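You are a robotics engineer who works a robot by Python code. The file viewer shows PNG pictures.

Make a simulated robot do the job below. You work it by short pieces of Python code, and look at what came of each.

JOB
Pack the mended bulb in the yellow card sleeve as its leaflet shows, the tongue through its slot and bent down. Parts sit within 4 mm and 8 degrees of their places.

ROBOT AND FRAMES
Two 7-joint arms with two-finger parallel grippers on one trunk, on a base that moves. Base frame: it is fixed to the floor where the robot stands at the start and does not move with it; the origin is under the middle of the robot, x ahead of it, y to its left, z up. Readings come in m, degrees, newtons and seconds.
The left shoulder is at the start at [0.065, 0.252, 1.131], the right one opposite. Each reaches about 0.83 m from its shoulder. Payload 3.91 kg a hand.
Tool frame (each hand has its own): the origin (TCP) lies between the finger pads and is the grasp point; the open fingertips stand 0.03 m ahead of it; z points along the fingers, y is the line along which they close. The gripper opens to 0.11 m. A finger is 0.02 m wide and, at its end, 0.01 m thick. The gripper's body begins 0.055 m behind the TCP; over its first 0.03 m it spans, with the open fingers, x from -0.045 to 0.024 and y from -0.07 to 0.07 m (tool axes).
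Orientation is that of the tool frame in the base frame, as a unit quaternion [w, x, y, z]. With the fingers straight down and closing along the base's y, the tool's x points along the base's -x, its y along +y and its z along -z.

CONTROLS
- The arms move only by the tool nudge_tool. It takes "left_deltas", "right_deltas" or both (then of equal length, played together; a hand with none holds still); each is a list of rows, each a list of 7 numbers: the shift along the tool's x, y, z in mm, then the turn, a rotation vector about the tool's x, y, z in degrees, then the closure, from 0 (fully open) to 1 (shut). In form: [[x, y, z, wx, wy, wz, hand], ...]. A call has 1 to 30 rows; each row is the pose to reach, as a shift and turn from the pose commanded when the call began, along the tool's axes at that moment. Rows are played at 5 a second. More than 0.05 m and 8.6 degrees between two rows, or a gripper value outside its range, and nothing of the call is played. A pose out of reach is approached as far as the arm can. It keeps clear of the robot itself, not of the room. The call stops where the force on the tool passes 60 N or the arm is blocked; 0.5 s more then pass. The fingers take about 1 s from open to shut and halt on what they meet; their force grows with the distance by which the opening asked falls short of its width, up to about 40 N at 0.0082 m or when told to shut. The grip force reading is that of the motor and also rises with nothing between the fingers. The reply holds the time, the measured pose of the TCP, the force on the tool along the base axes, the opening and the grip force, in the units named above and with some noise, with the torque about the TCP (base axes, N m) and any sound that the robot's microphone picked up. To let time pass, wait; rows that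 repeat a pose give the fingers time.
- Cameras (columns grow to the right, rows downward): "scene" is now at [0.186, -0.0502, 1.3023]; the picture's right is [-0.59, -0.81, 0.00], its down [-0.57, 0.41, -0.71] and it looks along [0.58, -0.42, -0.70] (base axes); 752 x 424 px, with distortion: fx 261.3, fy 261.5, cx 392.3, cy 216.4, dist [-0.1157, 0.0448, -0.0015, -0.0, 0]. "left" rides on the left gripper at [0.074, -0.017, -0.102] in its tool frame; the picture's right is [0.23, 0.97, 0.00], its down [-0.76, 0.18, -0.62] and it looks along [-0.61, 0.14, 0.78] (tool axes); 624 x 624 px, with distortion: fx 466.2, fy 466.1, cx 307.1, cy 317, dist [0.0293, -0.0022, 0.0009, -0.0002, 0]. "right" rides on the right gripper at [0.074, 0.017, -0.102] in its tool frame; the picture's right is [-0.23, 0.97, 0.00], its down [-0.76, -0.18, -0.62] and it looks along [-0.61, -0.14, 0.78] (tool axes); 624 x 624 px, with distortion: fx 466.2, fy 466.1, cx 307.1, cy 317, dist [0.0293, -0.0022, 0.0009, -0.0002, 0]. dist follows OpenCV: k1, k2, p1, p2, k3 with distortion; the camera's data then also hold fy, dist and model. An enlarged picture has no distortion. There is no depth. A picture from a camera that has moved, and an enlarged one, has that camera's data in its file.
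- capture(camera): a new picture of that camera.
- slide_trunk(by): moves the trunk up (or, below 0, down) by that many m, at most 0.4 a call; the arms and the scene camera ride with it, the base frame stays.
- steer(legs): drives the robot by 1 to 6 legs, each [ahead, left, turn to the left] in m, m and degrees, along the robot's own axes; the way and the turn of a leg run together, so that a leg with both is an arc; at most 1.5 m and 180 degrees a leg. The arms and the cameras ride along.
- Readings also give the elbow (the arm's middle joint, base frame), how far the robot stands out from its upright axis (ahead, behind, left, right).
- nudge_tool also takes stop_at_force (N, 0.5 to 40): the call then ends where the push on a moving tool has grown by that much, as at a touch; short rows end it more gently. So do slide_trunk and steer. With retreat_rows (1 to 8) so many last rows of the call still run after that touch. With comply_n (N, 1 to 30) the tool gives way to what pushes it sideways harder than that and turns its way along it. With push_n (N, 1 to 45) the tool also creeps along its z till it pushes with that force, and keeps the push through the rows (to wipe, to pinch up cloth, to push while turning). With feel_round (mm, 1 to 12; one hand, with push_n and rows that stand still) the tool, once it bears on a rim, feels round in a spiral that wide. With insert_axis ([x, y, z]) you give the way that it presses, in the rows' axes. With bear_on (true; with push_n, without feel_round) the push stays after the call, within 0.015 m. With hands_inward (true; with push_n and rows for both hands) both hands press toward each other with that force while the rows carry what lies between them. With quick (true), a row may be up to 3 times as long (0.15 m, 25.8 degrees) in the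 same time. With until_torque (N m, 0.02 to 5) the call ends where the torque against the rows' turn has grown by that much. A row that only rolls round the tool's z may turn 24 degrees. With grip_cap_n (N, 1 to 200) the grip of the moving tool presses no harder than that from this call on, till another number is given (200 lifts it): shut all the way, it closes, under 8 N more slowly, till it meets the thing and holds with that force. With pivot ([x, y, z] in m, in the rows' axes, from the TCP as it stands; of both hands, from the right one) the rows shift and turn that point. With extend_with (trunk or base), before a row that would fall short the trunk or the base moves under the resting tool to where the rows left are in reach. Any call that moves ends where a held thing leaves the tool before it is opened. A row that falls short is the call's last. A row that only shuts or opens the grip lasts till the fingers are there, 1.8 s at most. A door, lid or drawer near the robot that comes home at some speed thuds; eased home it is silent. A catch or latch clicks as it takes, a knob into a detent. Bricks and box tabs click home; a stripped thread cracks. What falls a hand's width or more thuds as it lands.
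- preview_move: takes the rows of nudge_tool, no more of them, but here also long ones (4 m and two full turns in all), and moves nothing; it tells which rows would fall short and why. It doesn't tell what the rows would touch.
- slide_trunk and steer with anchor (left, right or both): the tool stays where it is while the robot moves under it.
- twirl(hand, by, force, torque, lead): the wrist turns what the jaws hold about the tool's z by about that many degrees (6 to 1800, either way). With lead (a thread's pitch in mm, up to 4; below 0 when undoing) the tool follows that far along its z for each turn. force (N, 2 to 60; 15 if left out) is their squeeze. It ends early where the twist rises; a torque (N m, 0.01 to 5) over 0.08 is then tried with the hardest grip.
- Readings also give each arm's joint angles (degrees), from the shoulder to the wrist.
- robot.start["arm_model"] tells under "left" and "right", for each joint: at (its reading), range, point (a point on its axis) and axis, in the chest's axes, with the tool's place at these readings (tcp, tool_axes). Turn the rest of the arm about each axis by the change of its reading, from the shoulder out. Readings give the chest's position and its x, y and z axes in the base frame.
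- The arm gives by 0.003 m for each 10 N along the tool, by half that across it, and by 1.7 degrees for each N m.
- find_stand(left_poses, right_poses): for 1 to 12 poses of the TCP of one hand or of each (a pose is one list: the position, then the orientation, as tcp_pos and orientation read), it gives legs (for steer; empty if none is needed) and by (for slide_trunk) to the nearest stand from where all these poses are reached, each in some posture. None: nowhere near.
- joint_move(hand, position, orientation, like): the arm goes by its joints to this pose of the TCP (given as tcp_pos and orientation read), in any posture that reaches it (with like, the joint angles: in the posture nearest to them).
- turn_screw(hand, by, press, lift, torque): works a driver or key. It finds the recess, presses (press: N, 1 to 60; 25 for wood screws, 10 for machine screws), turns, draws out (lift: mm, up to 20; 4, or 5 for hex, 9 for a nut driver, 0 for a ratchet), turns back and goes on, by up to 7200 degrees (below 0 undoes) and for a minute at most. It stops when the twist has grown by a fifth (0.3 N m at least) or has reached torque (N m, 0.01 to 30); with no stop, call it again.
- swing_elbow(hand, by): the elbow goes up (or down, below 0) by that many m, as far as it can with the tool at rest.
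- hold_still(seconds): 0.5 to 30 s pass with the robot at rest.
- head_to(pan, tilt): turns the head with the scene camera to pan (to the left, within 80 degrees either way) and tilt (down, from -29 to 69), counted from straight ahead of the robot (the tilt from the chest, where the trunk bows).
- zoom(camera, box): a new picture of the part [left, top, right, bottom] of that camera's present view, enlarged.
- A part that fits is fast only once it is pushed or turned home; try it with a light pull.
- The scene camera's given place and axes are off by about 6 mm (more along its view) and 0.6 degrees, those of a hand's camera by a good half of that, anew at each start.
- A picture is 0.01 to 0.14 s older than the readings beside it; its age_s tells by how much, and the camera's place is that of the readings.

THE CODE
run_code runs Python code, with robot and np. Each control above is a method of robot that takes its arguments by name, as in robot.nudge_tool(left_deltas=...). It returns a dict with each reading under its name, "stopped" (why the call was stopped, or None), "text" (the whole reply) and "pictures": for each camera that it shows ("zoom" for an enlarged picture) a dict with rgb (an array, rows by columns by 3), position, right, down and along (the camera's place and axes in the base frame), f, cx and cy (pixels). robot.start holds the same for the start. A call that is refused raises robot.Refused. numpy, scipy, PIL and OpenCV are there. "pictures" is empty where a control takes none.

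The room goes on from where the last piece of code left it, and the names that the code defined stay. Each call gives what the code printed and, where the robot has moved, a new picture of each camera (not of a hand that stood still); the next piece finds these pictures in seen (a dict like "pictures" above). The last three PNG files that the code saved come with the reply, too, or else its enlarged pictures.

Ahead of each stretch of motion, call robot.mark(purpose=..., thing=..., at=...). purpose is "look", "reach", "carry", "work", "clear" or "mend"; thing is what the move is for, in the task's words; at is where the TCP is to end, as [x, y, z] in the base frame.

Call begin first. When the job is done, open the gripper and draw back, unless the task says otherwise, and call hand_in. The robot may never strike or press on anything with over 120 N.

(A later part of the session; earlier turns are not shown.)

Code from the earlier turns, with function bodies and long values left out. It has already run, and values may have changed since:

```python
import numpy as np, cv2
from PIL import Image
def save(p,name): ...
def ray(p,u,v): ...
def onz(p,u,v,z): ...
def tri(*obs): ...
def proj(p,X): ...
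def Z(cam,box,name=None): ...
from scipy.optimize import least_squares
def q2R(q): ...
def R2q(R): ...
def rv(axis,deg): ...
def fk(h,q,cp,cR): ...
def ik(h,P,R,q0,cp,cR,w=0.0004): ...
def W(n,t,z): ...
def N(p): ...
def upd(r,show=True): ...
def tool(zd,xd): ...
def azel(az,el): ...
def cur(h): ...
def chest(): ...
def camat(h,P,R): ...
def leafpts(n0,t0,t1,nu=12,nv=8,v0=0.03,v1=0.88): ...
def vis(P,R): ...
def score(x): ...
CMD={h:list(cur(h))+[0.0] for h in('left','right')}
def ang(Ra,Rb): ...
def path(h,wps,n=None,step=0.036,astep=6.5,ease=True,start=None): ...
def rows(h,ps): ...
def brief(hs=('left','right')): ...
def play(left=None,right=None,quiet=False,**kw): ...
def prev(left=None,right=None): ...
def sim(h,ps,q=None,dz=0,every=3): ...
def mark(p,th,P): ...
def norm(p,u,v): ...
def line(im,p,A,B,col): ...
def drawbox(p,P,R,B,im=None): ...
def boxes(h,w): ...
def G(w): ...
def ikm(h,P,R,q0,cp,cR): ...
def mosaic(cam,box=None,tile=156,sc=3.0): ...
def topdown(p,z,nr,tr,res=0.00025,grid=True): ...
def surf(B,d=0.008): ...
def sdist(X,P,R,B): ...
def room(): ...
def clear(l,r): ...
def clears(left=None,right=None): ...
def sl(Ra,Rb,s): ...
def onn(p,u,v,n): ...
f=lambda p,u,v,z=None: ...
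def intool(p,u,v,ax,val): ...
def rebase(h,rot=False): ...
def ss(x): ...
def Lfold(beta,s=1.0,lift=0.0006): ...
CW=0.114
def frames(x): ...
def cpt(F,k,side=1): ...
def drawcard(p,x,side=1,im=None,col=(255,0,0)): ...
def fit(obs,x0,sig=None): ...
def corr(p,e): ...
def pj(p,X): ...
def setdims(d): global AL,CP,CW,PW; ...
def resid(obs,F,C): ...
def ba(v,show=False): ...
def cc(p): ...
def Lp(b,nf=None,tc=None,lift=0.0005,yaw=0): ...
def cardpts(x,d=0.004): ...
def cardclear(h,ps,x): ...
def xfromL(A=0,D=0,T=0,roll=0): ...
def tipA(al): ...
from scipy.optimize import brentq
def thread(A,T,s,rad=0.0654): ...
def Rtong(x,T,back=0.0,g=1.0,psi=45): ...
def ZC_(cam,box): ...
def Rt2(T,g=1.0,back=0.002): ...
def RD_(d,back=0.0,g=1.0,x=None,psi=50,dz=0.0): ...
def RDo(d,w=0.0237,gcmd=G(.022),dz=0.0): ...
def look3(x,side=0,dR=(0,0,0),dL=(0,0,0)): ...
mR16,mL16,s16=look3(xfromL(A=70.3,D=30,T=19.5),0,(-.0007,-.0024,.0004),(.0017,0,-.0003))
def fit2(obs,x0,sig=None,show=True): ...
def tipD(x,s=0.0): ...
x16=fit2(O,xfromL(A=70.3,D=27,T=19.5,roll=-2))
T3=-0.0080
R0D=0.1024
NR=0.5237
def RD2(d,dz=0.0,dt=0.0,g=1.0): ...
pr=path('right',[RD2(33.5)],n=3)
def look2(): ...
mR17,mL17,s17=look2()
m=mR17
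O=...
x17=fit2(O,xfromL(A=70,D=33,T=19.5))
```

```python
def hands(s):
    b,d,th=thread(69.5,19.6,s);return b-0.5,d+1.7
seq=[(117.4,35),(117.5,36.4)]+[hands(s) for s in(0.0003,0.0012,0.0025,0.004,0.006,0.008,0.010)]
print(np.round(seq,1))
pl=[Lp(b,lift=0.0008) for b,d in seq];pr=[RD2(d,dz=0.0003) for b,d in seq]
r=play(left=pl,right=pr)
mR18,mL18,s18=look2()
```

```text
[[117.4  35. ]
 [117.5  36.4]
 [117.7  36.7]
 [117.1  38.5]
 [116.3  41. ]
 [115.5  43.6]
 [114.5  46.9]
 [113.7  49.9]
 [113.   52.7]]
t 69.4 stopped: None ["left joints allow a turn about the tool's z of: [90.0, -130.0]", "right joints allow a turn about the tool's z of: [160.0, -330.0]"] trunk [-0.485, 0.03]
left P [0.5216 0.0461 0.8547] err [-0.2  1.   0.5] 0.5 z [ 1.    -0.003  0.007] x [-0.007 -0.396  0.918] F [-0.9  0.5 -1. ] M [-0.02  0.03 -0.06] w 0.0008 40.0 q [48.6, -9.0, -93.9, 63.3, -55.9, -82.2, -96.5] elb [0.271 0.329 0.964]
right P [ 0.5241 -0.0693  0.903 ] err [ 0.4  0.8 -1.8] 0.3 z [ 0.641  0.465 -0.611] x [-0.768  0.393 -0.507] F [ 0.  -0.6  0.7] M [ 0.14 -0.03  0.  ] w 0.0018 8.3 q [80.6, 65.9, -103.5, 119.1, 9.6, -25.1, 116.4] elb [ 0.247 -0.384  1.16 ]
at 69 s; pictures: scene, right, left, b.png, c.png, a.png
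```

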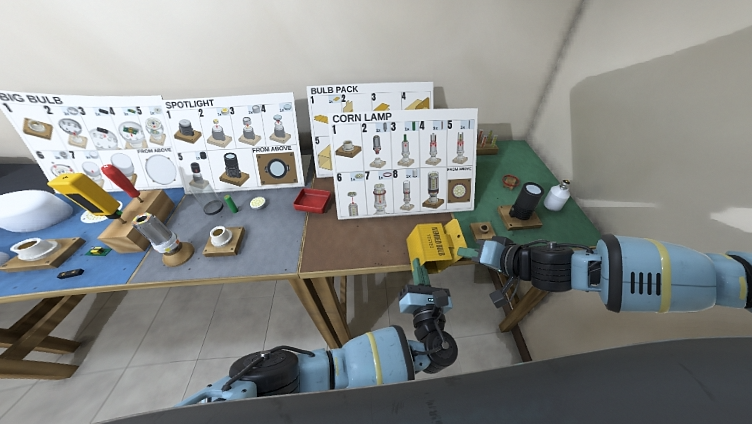

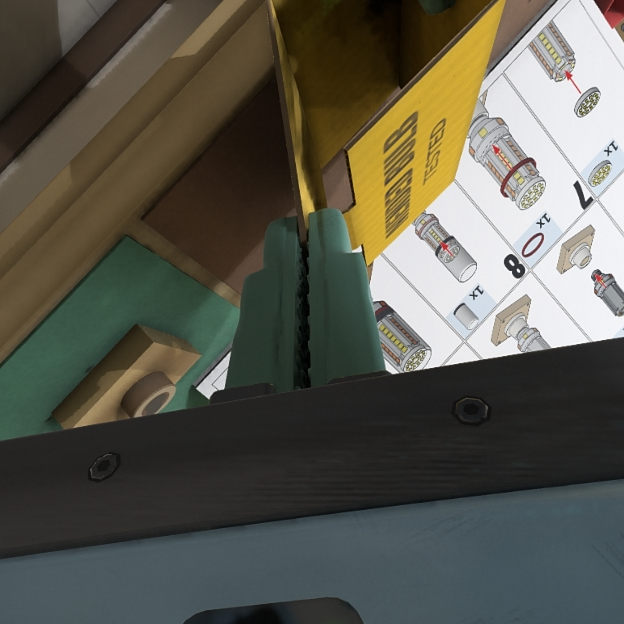

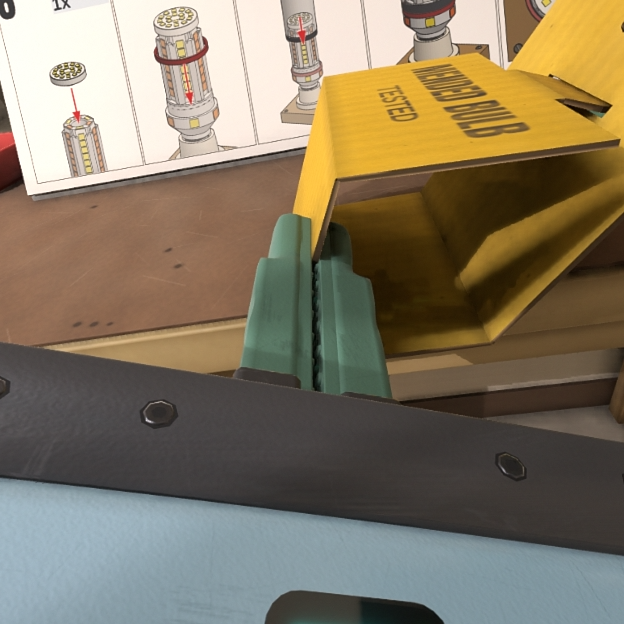

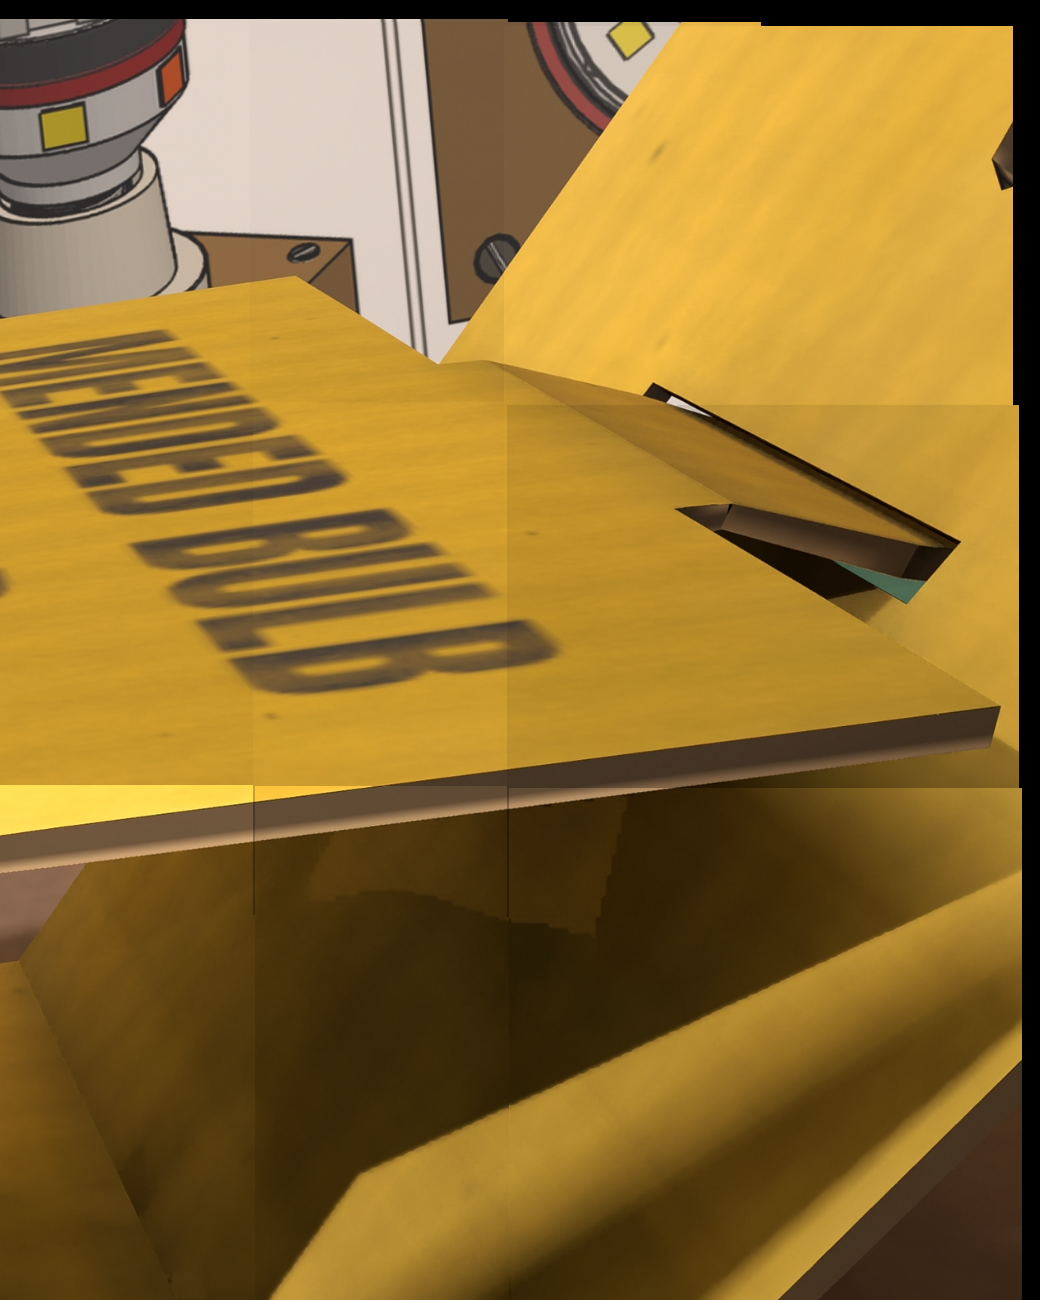

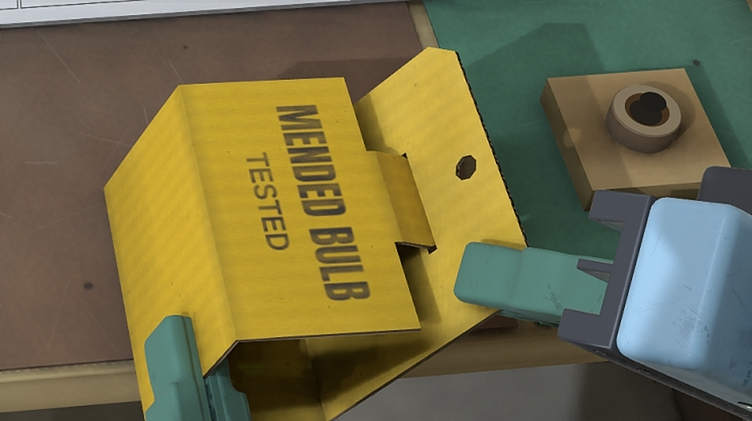

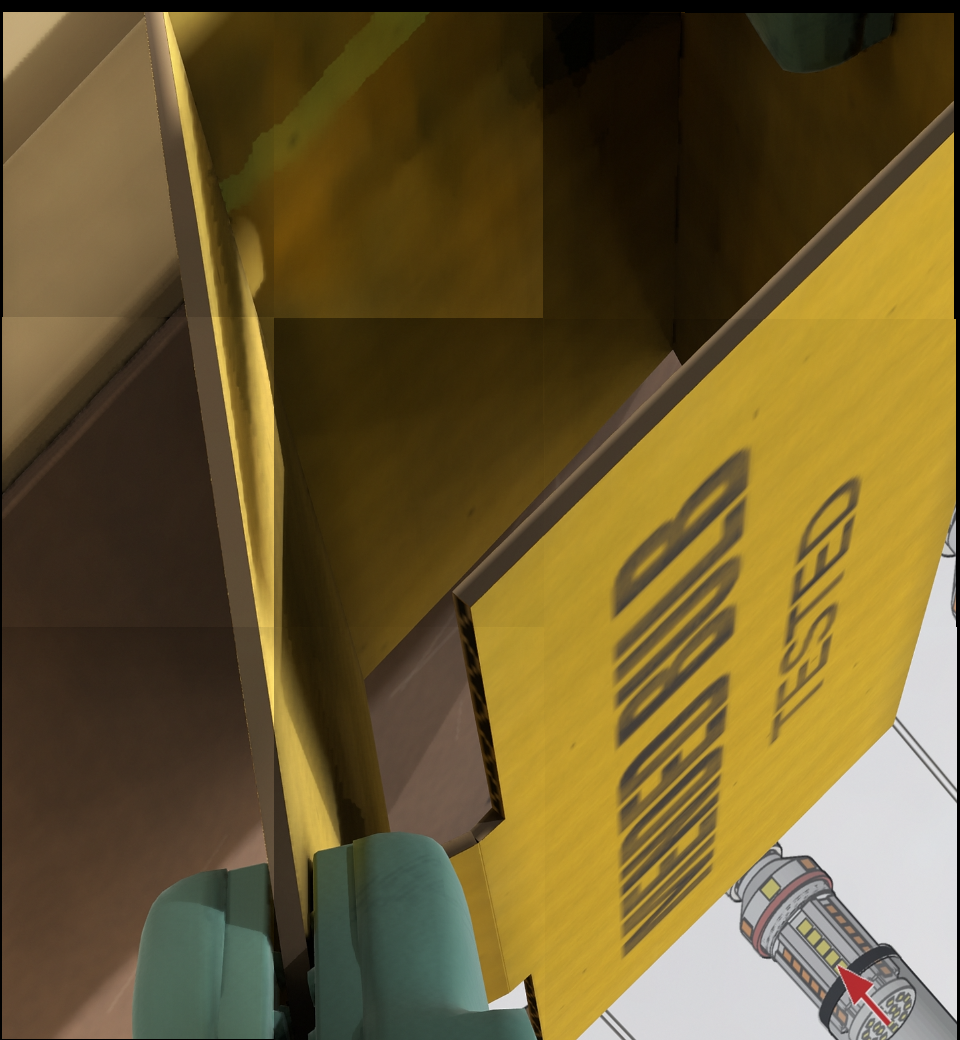

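```python
seq=[hands(s) for s in(0.0125,0.016,0.020,0.024)]+[(108.5,71),(104,76),(99,81.3),(94.5,86),(91.3,89.2),(90,90.5)]
print(np.round(seq,1))
pl=[Lp(b,lift=0.0008) for b,d in seq];pr=[RD2(d,dz=0.0008) for b,d in seq]
prev(pl,pr);clears(pl,pr)
r=play(left=pl,right=pr)
mL19=cc(mosaic('left'));Image.fromarray(drawcard(mL19,xfromL(A=90,D=90,T=20)+np.r_[.0017,0,-.0003,np.zeros(7)],0)).save('b.png')
mR19=cc(mosaic('right'));save(mR19,'a.png')
s19=ZC_('scene',[390,205,490,272]);save(s19,'c.png')
```

```text
[[112.3  56. ]
 [111.5  60.2]
 [110.9  64.5]
 [110.6  68.5]
 [108.5  71. ]
 [104.   76. ]
 [ 99.   81.3]
 [ 94.5  86. ]
 [ 91.3  89.2]
 [ 90.   90.5]]
every row is in reach
hand-hand [48, 42, 34, 28, 28, 28, 29, 29, 27, 27]
L-room [20, 20, 20, 20, 21, 22, 23, 24, 25, 25]
R-room [60, 64, 67, 69, 71, 73, 75, 77, 77, 78]
t 71.8 stopped: None ["left joints allow a turn about the tool's z of: [120.0, -190.0]", "right joints allow a turn about the tool's z of: [160.0, -300.0]", 'heard: click'] trunk [-0.485, 0.03]
left P [0.5219 0.0593 0.857 ] err [0.1 1.3 0.2] 0.9 z [1.    0.007 0.008] x [-0.008 -0.01   1.   ] F [-0.   0.6 -0.9] M [ 0.29 -0.06  0.17] w 0.001 39.6 q [46.4, -6.6, -90.3, 66.3, -59.2, -80.9, -75.7] elb [0.265 0.341 0.956]
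right P [ 0.5241 -0.0074  0.9289] err [ 0.4 -0.3  2.7] 0.5 z [ 0.648  0.    -0.762] x [-0.762 -0.007 -0.648] F [-2.1 -0.2  7.8] M [ 0.2  -0.09  0.03] w 0.0019 8.4 q [95.9, 41.7, -112.0, 123.8, 26.6, -74.2, 100.2] elb [ 0.362 -0.293  1.184]
at 72 s; pictures: scene, right, left, b.png, a.png, c.png
```

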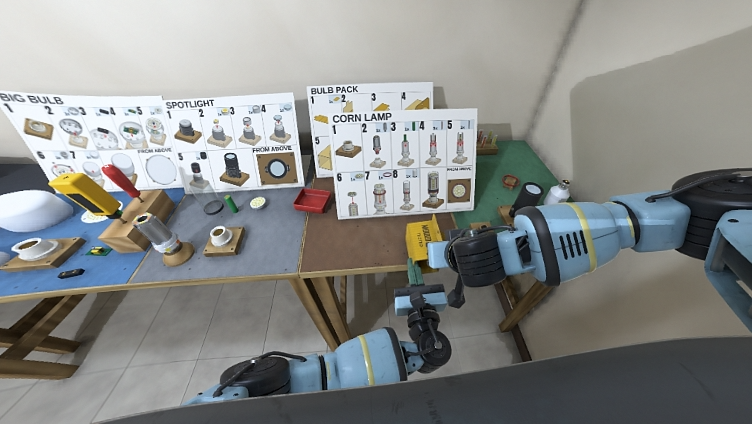

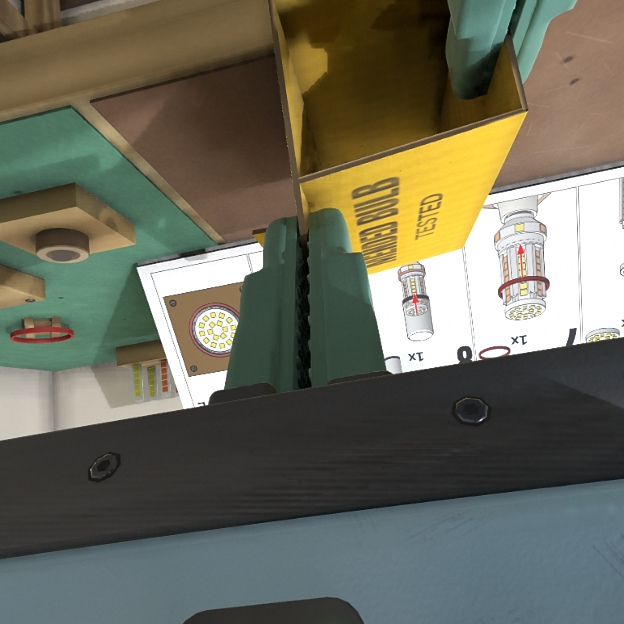

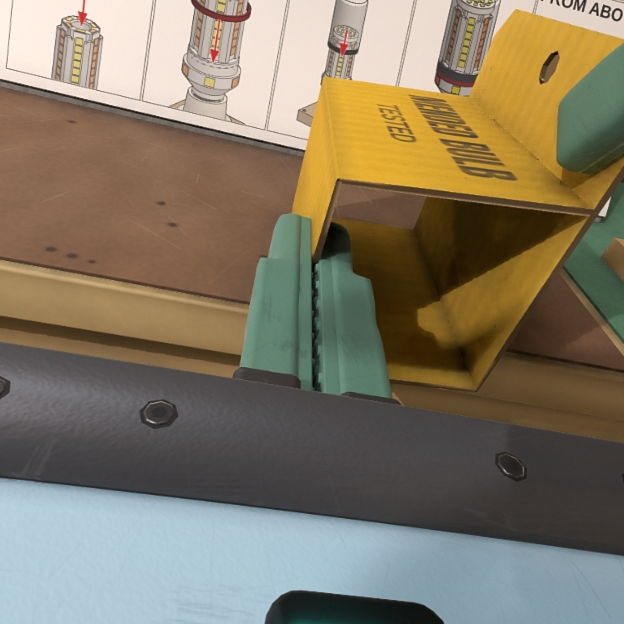

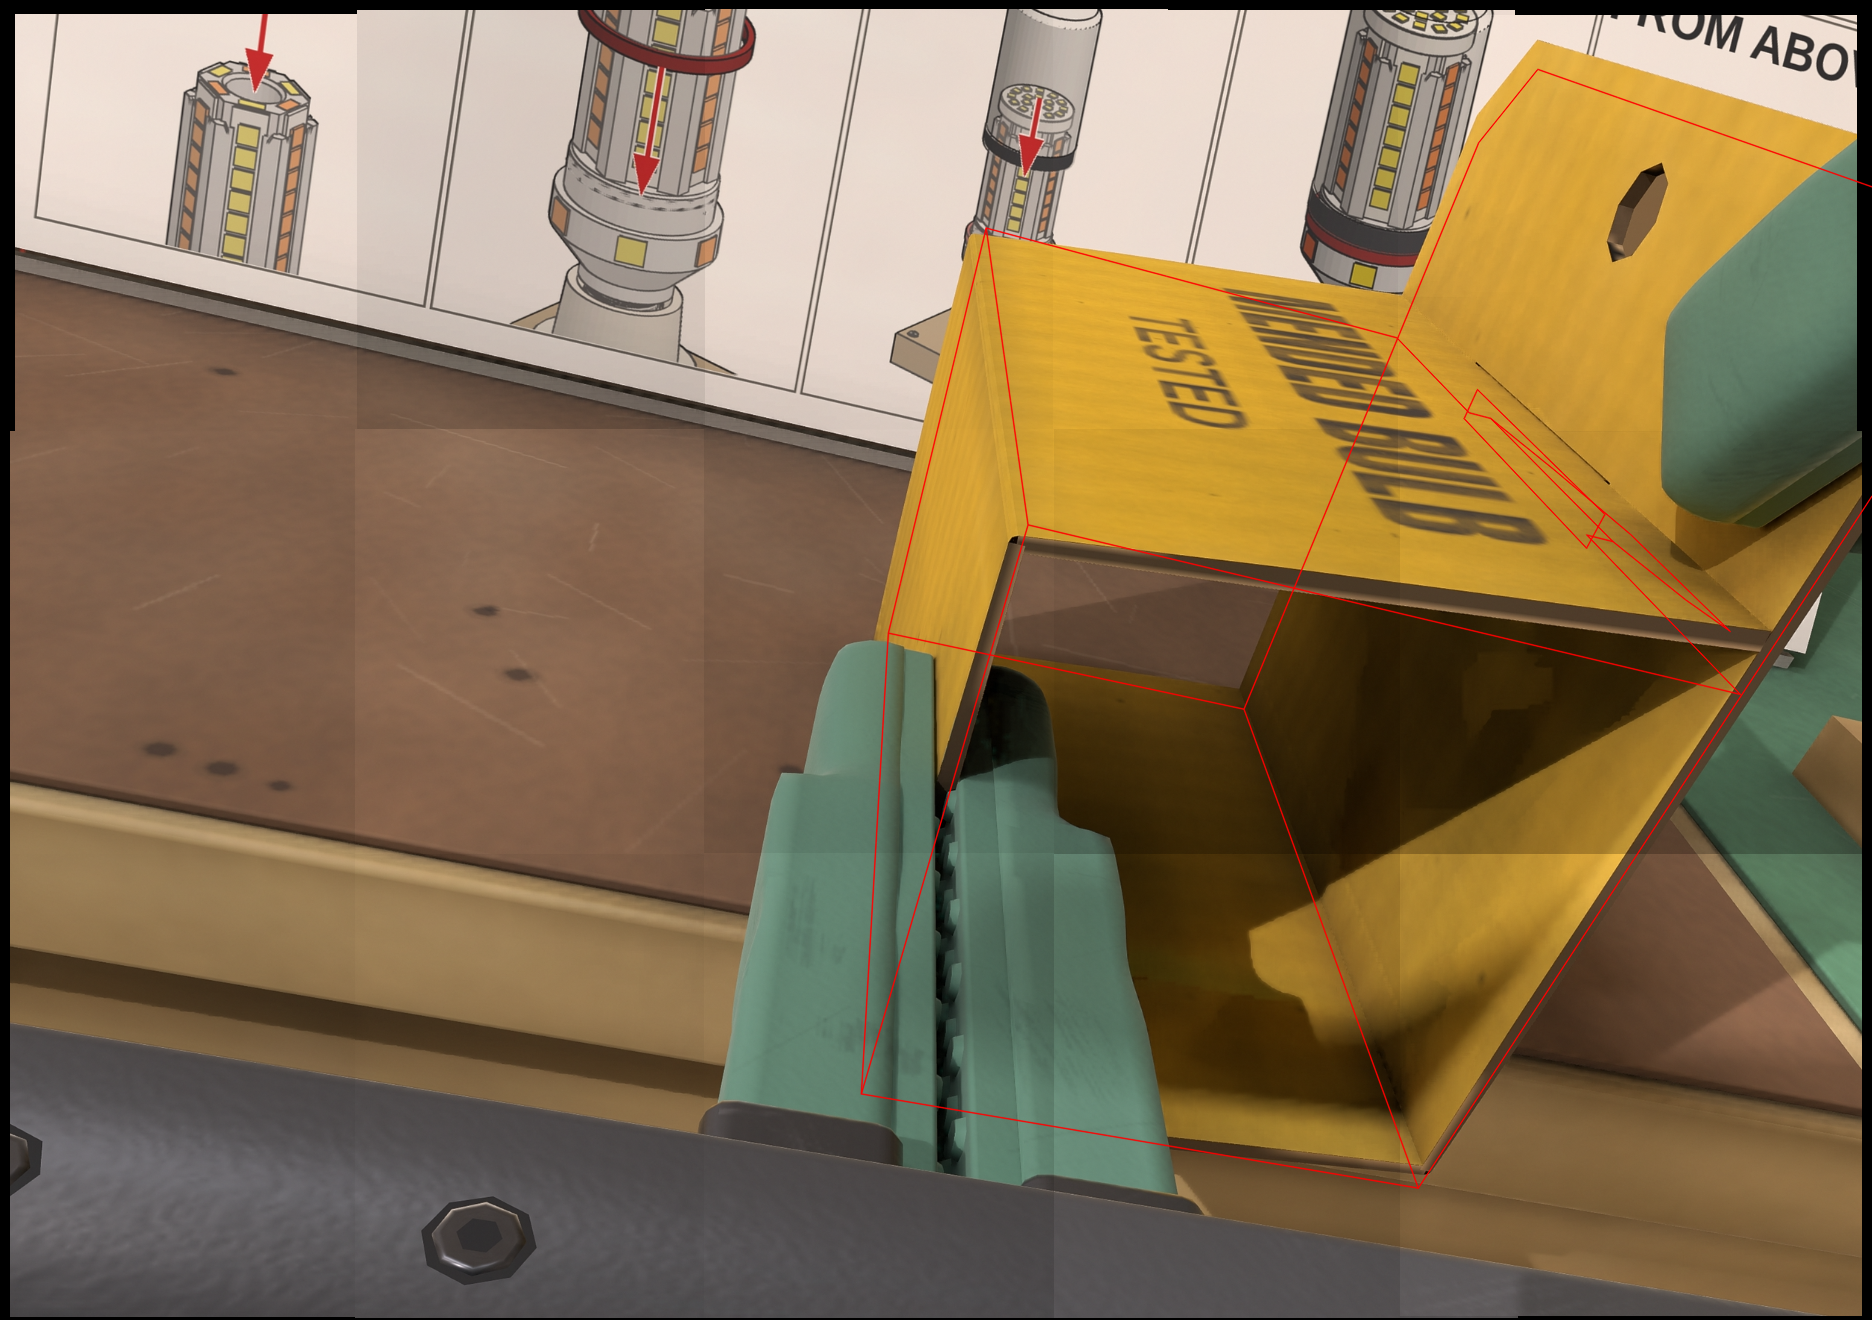

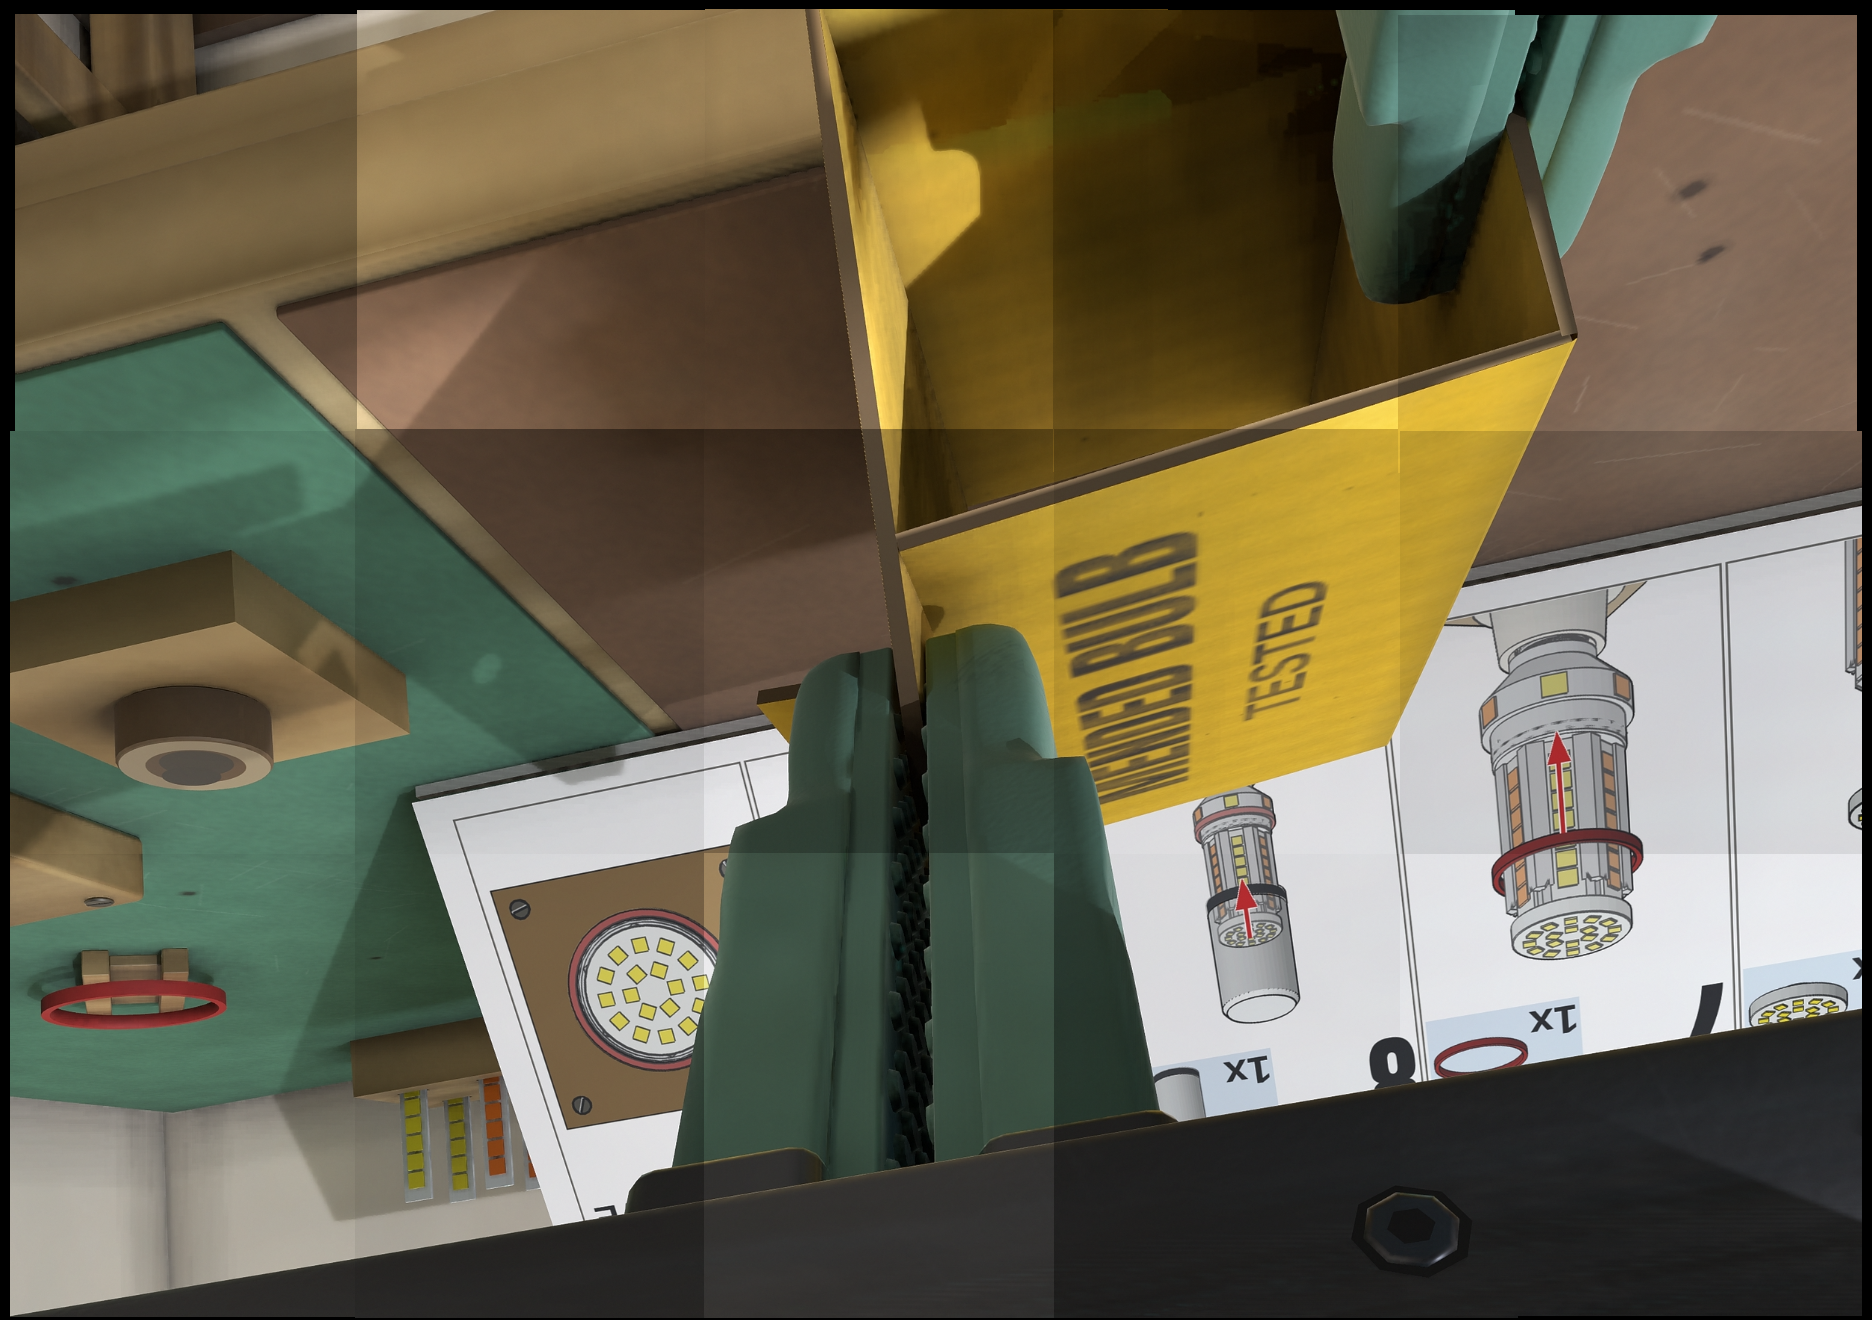

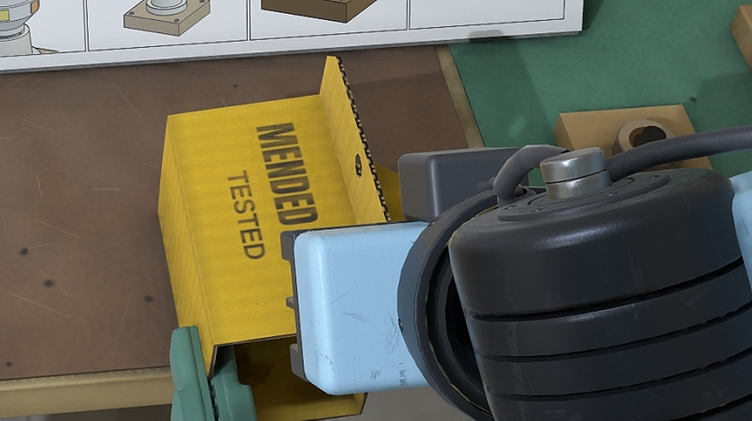

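```python
m=mL19
O=[(m,'c1f',(1017,543),0),(m,'c1b',(975,236),0),(m,'af',(1769,631),-1),(m,'ab',(1402,293),-1),(m,'c3f',(1424,1171),0),(m,'c3b',(1239,688),1),(m,'br2',(1538,40)),(m,'br',(1477,116)),(m,'s3',(1477,362)),(m,'s1',(1610,482)),(m,('c2f','c3f'),(1170,1136)),(m,('c2b','c3b'),(995,655)),(m,('c2f','c1f'),(948,775),0),(m,('c2b','c1b'),(875,638),-1)]
xa=fit2(O,xfromL(A=87,D=87,T=20))
m=mR19
O2=[(m,'c1f',(1570,334),0),(m,'c1b',(1386,745),0),(m,'af',(900,552),-1),(m,('c3f','fr'),(821,10)),(m,('c3f','fr'),(915,690)),(m,('c2f','c1f'),(1519,122),0),(m,'tf',(758,705),-1),(m,('c2f','c2b'),(1312,395)),(m,('c3f','c3b'),(968,510))]
x19=fit2(O+O2,xfromL(A=87,D=87,T=20));print(xfromL())
```

```text
fit [0.5278 0.0601 0.8226] [-4.  -0.4  0.8 94.5 84.3 85.6 20. ] res [-0.6 -0.3 -0.6  0.7  0.6 -0.1  0.1  0.7  0.2 -0.7  0.1  0.1  0.1 -0.4
  0.3 -0.4 -0.   0.5 -0.5  0.9 -0.   1.  -0.3  0.3]
fit [0.527  0.0597 0.8223] [-3.9 -0.4  0.8 94.5 84.2 85.5 20.3] res [-0.7 -0.2 -0.8  0.8  0.6 -0.4 -0.1  0.6  0.1 -0.8 -0.1  0.   0.5 -0.2
  0.6 -0.2  0.1  0.6 -0.2  0.9  0.   0.9 -0.3  0.5  0.9  0.1  0.3 -0.
 -0.2 -0.2 -0.3  0.9 -1.3 -0.8 -0.1  0.3  0.4]
[ 0.5269  0.0597  0.824   0.     -0.4798  0.4129 90.5761  0.      0.
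  0.    ]
at 72 s; pictures: none, as the robot has not moved
```

```python
mark('clear','slotted panel of the yellow card sleeve',RD2(90,dz=0.004)[0])
r=play(right=[RD2(90,dz=0.003,g=G(.012)),RD2(90,dz=0.0045,g=G(.022))]);brief(['left'])
mL20=cc(mosaic('left'));save(mL20,'b.png')
```

```text
t 72.4 stopped: None ["right joints allow a turn about the tool's z of: [160.0, -300.0]"] trunk [-0.485, 0.03]
right P [ 0.5236 -0.0079  0.9297] err [-0.1  0.1 -0.2] 0.6 z [ 0.639  0.003 -0.769] x [-0.769 -0.009 -0.639] F [-0.2  0.3 -0.3] M [-0.09  0.    0.  ] w 0.0219 0.0 q [96.0, 41.9, -111.9, 123.9, 27.2, -74.0, 99.9] elb [ 0.361 -0.293  1.185]
left P [0.5219 0.0588 0.8566] err [ 0.1  0.8 -0.2] 0.3 z [1.    0.003 0.004] x [-0.004 -0.002  1.   ] F [ 0.   0.  -0.8] M [-0.02  0.03 -0.04] w 0.0003 39.9 q [46.5, -6.4, -90.3, 66.7, -59.1, -80.6, -75.5] elb [0.268 0.34  0.956]
at 72 s; pictures: scene, right, left, b.png
```

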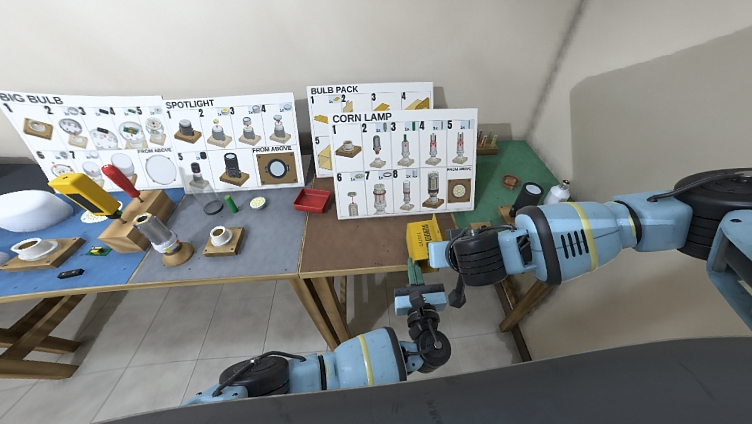

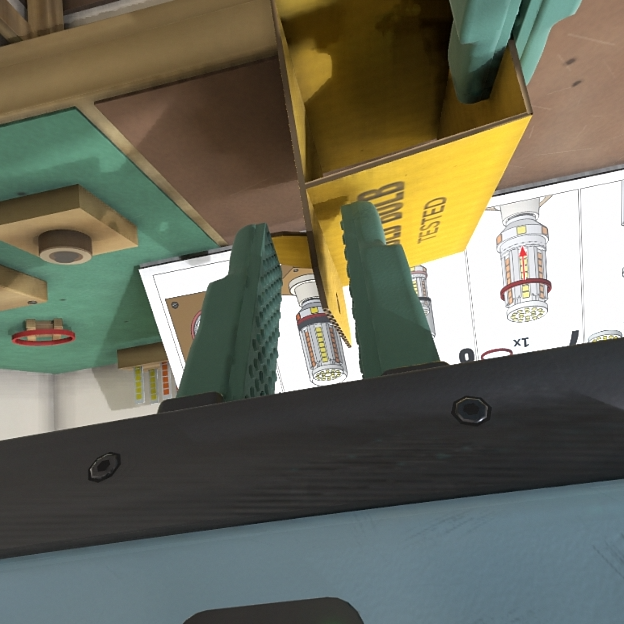

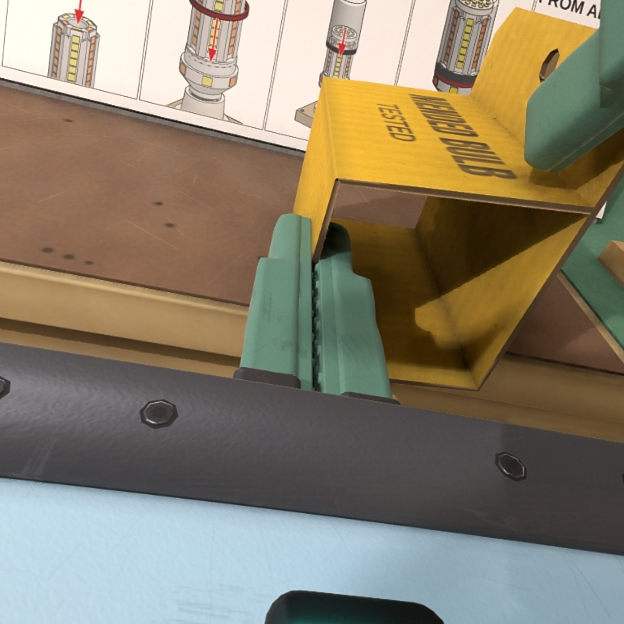

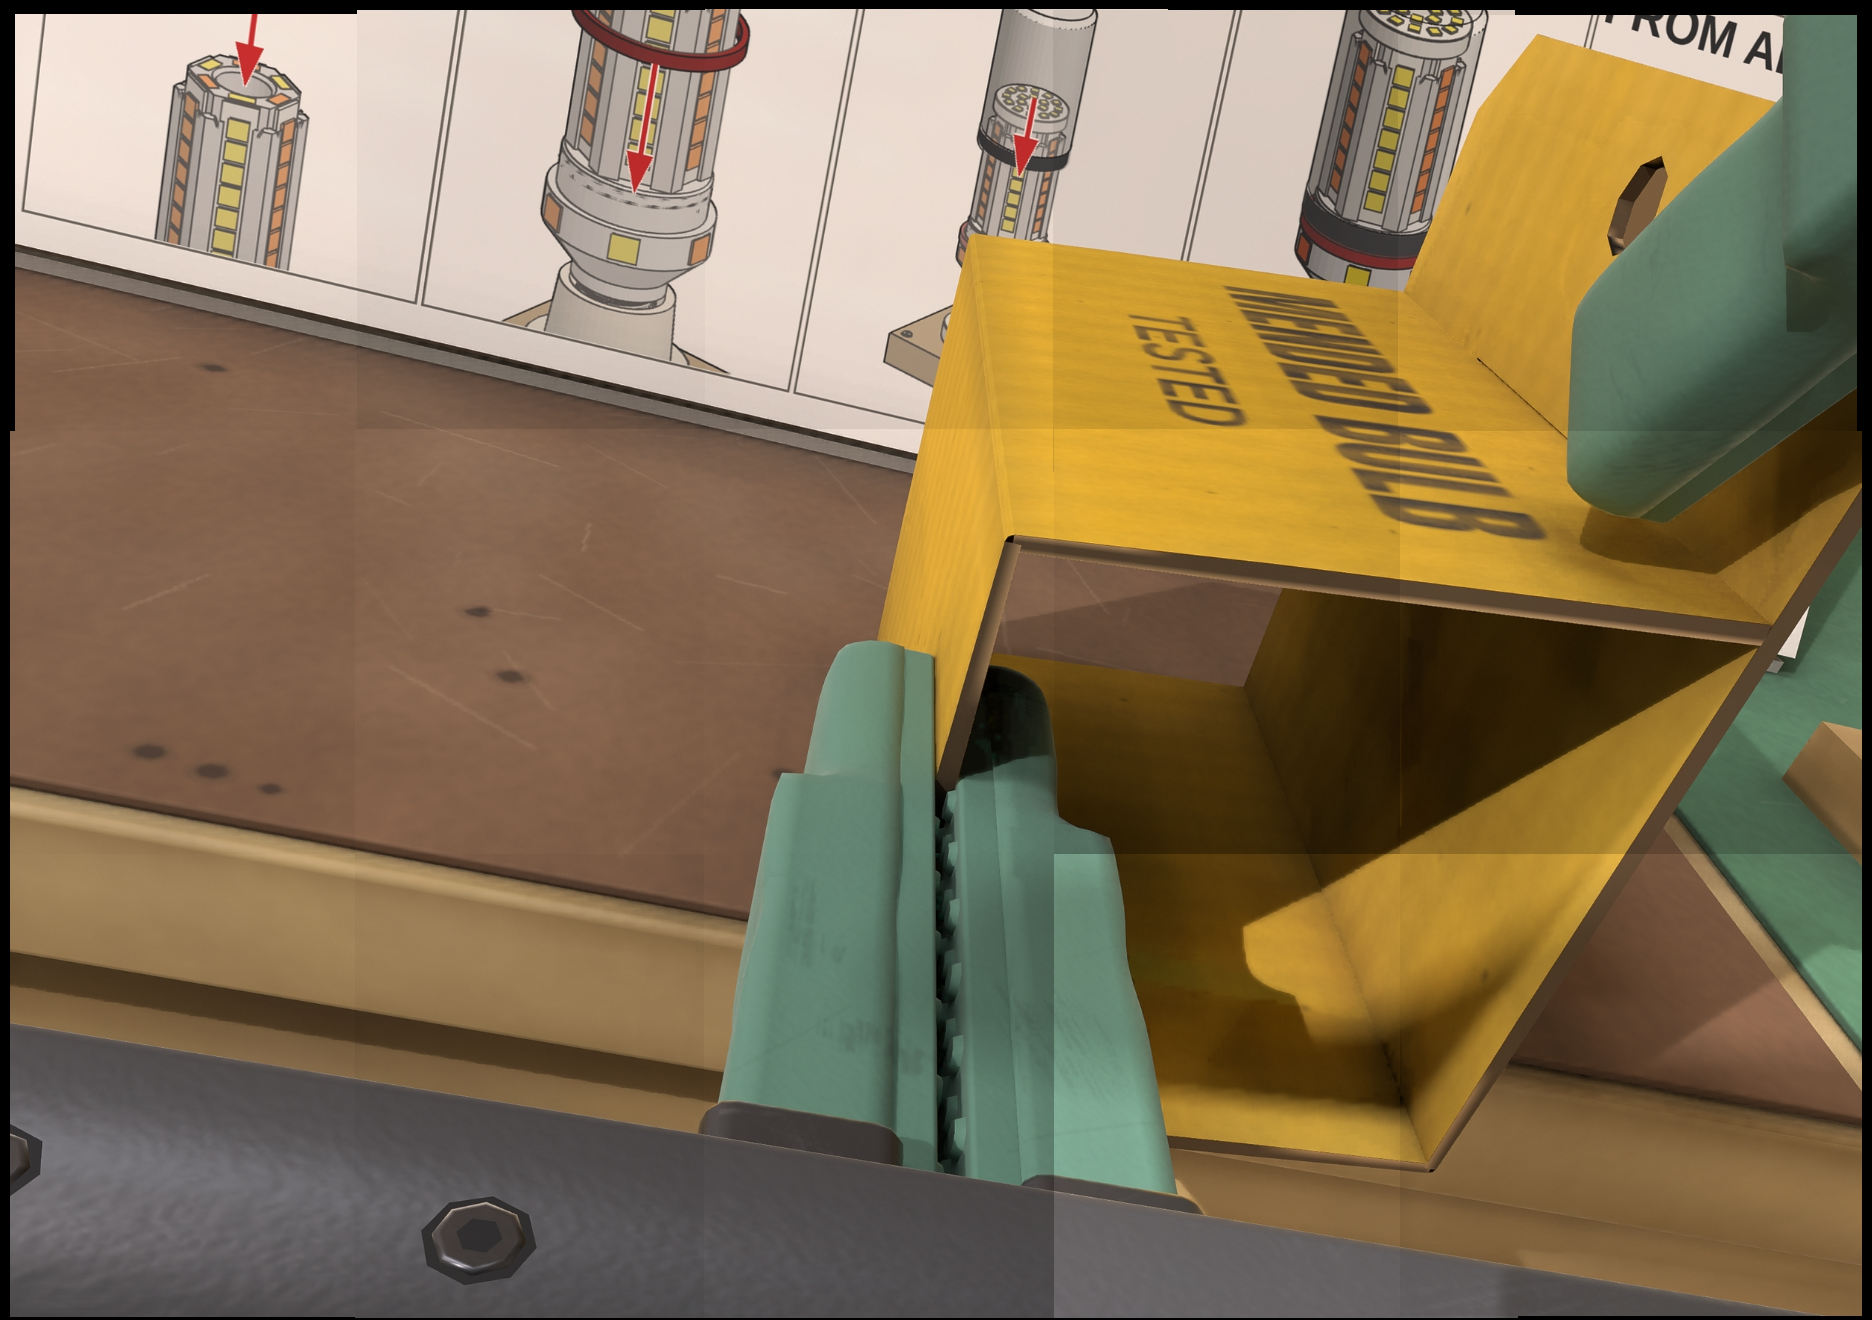

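```python
mark('work','slotted panel of the yellow card sleeve',RD2(90)[0])
r=play(right=[RD2(90,dz=0.0045,g=G(.012)),RD2(90,dz=0.0045,g=1.0)],grip_cap_n=12)
pr=[RD2(90.3,dz=d) for d in(0.003,0.0015,0.0,-0.001,-0.002,-0.003,-0.0035)]
r=play(right=pr);brief(['left'])
mL21=cc(mosaic('left',[290,0,624,420]));save(mL21,'b.png')
```

```text
t 73.9 stopped: None ["right joints allow a turn about the tool's z of: [160.0, -300.0]"] trunk [-0.485, 0.03]
right P [ 0.5239 -0.0072  0.93  ] err [0.2 0.8 0.1] 0.2 z [ 0.643 -0.    -0.766] x [-0.766  0.003 -0.643] F [-0.1  1.  -0.3] M [ 0.15  0.03 -0.04] w 0.0009 35.3 q [95.9, 41.9, -111.7, 123.8, 27.2, -74.2, 100.3] elb [ 0.362 -0.294  1.184]
t 75.6 stopped: None ["right joints allow a turn about the tool's z of: [160.0, -300.0]"] trunk [-0.485, 0.03]
right P [ 0.5244 -0.0063  0.9243] err [0.7 1.1 2.4] 0.5 z [ 0.644  0.002 -0.765] x [-0.765  0.002 -0.644] F [-1.2 -1.5  7.3] M [ 0.09 -0.01  0.  ] w 0.0008 35.2 q [94.9, 41.6, -111.7, 123.3, 26.0, -74.1, 100.7] elb [ 0.362 -0.294  1.177]
left P [0.5219 0.0593 0.8555] err [ 0.1  1.3 -1.3] 0.9 z [1.    0.002 0.011] x [-0.011 -0.011  1.   ] F [-0.2  1.1 -0.5] M [ 0.22 -0.18  0.06] w 0.0009 39.9 q [46.5, -6.4, -90.4, 66.3, -59.3, -80.7, -75.5] elb [0.265 0.344 0.957]
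at 76 s; pictures: scene, right, left, b.png
```

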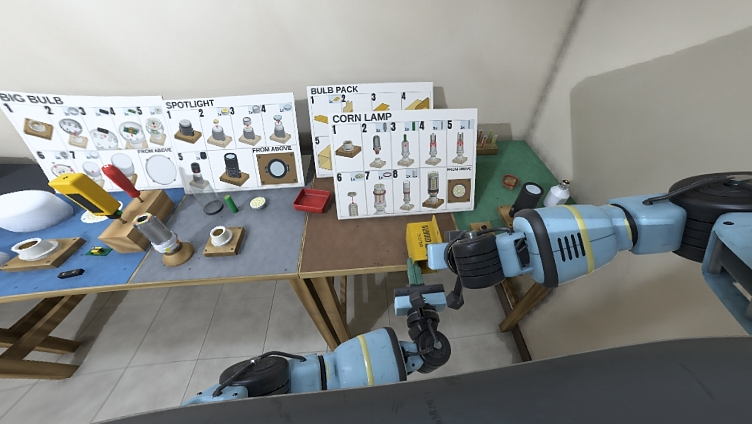

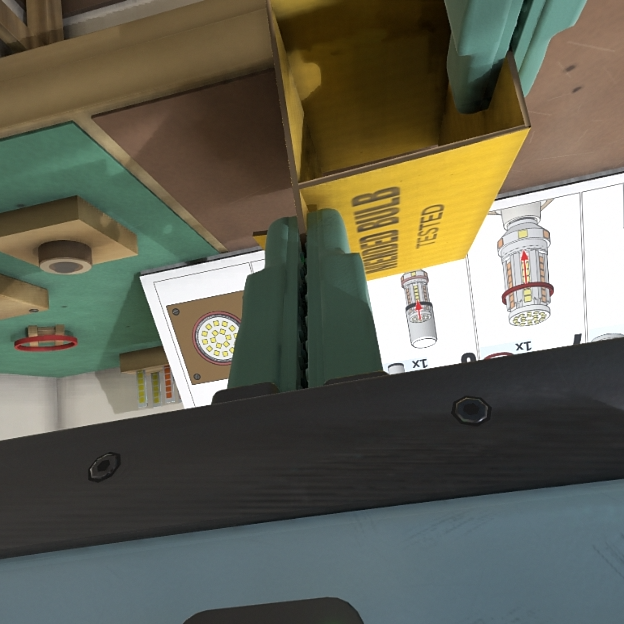

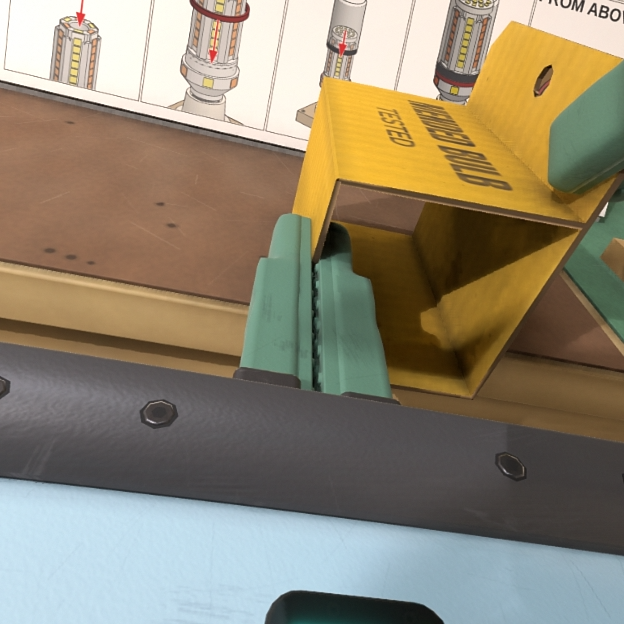

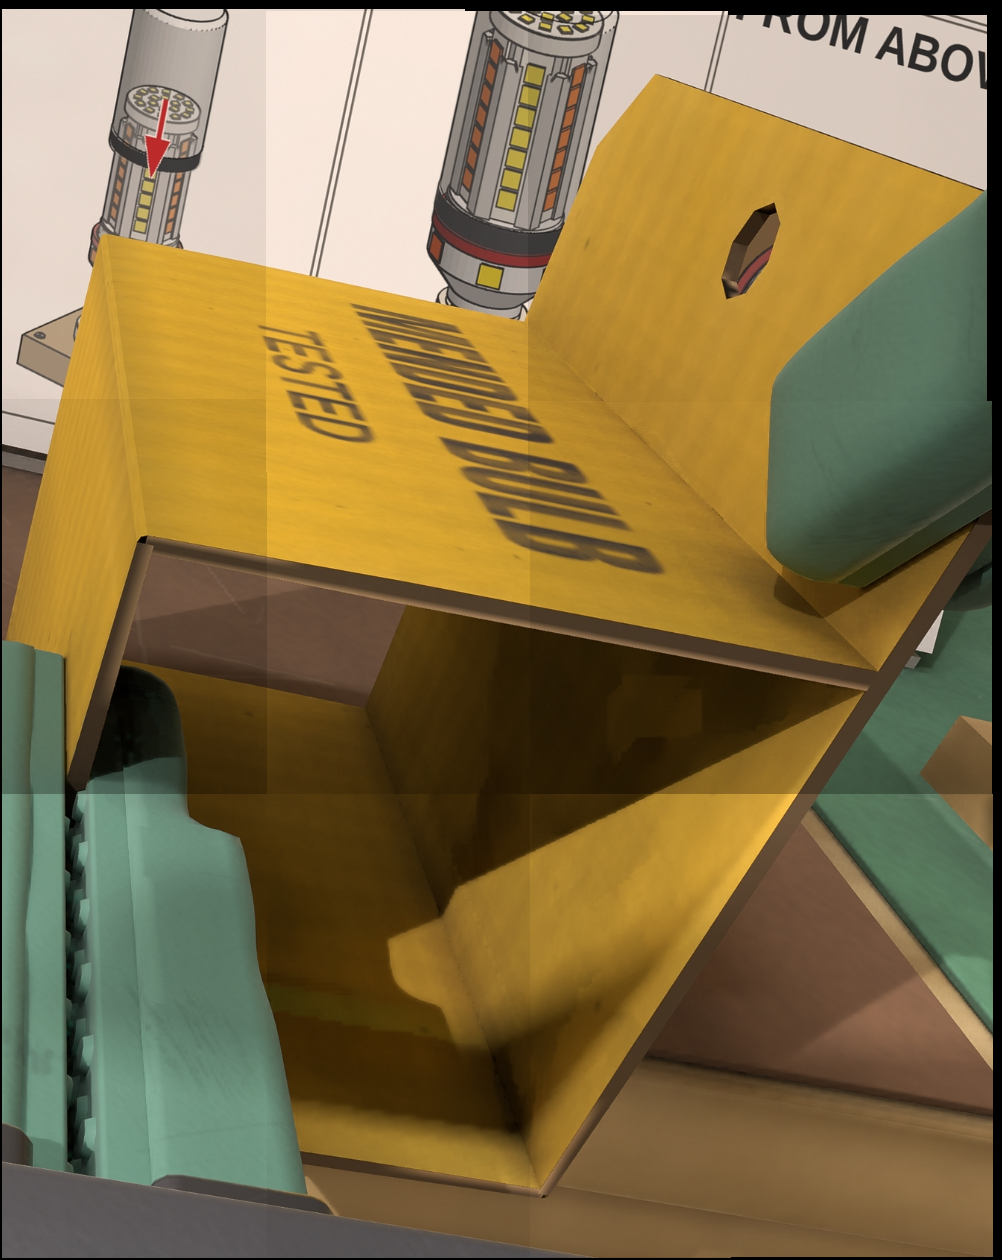

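```python
m=mL21
O=[(m,'c1f',(147,544),0),(m,'c1b',(105,236),0),(m,'af',(878,671),-1),(m,'ab',(526,321),-1),(m,'c3f',(541,1194),0),(m,'c3b',(365,707),1),(m,'br2',(656,73)),(m,'br',(595,148)),(m,('c2f','c3f'),(302,1151)),(m,('c2b','c3b'),(122,660)),(m,('c2f','c1f'),(78,775),0),(m,('c2b','c1b'),(6,638),-1),(m,('br2','fr2'),(984,191))]
x21=fit2(O,xfromL(A=88,D=88,T=20));print(xfromL())
```

```text
fit [0.5274 0.0598 0.8221] [-0.7 -0.5  0.4 91.1 87.5 89.1 20. ] res [-0.7 -0.6  0.2  0.9  0.6  0.2 -0.3  0.1  0.3 -0.3 -0.5  0.3 -0.3  0.1
  0.8 -1.   0.   0.5 -0.3  0.1 -0.6]
[ 0.527   0.0597  0.8226  0.     -0.6376  0.0924 90.6018  0.      0.
  0.    ]
at 76 s; pictures: none, as the robot has not moved
```

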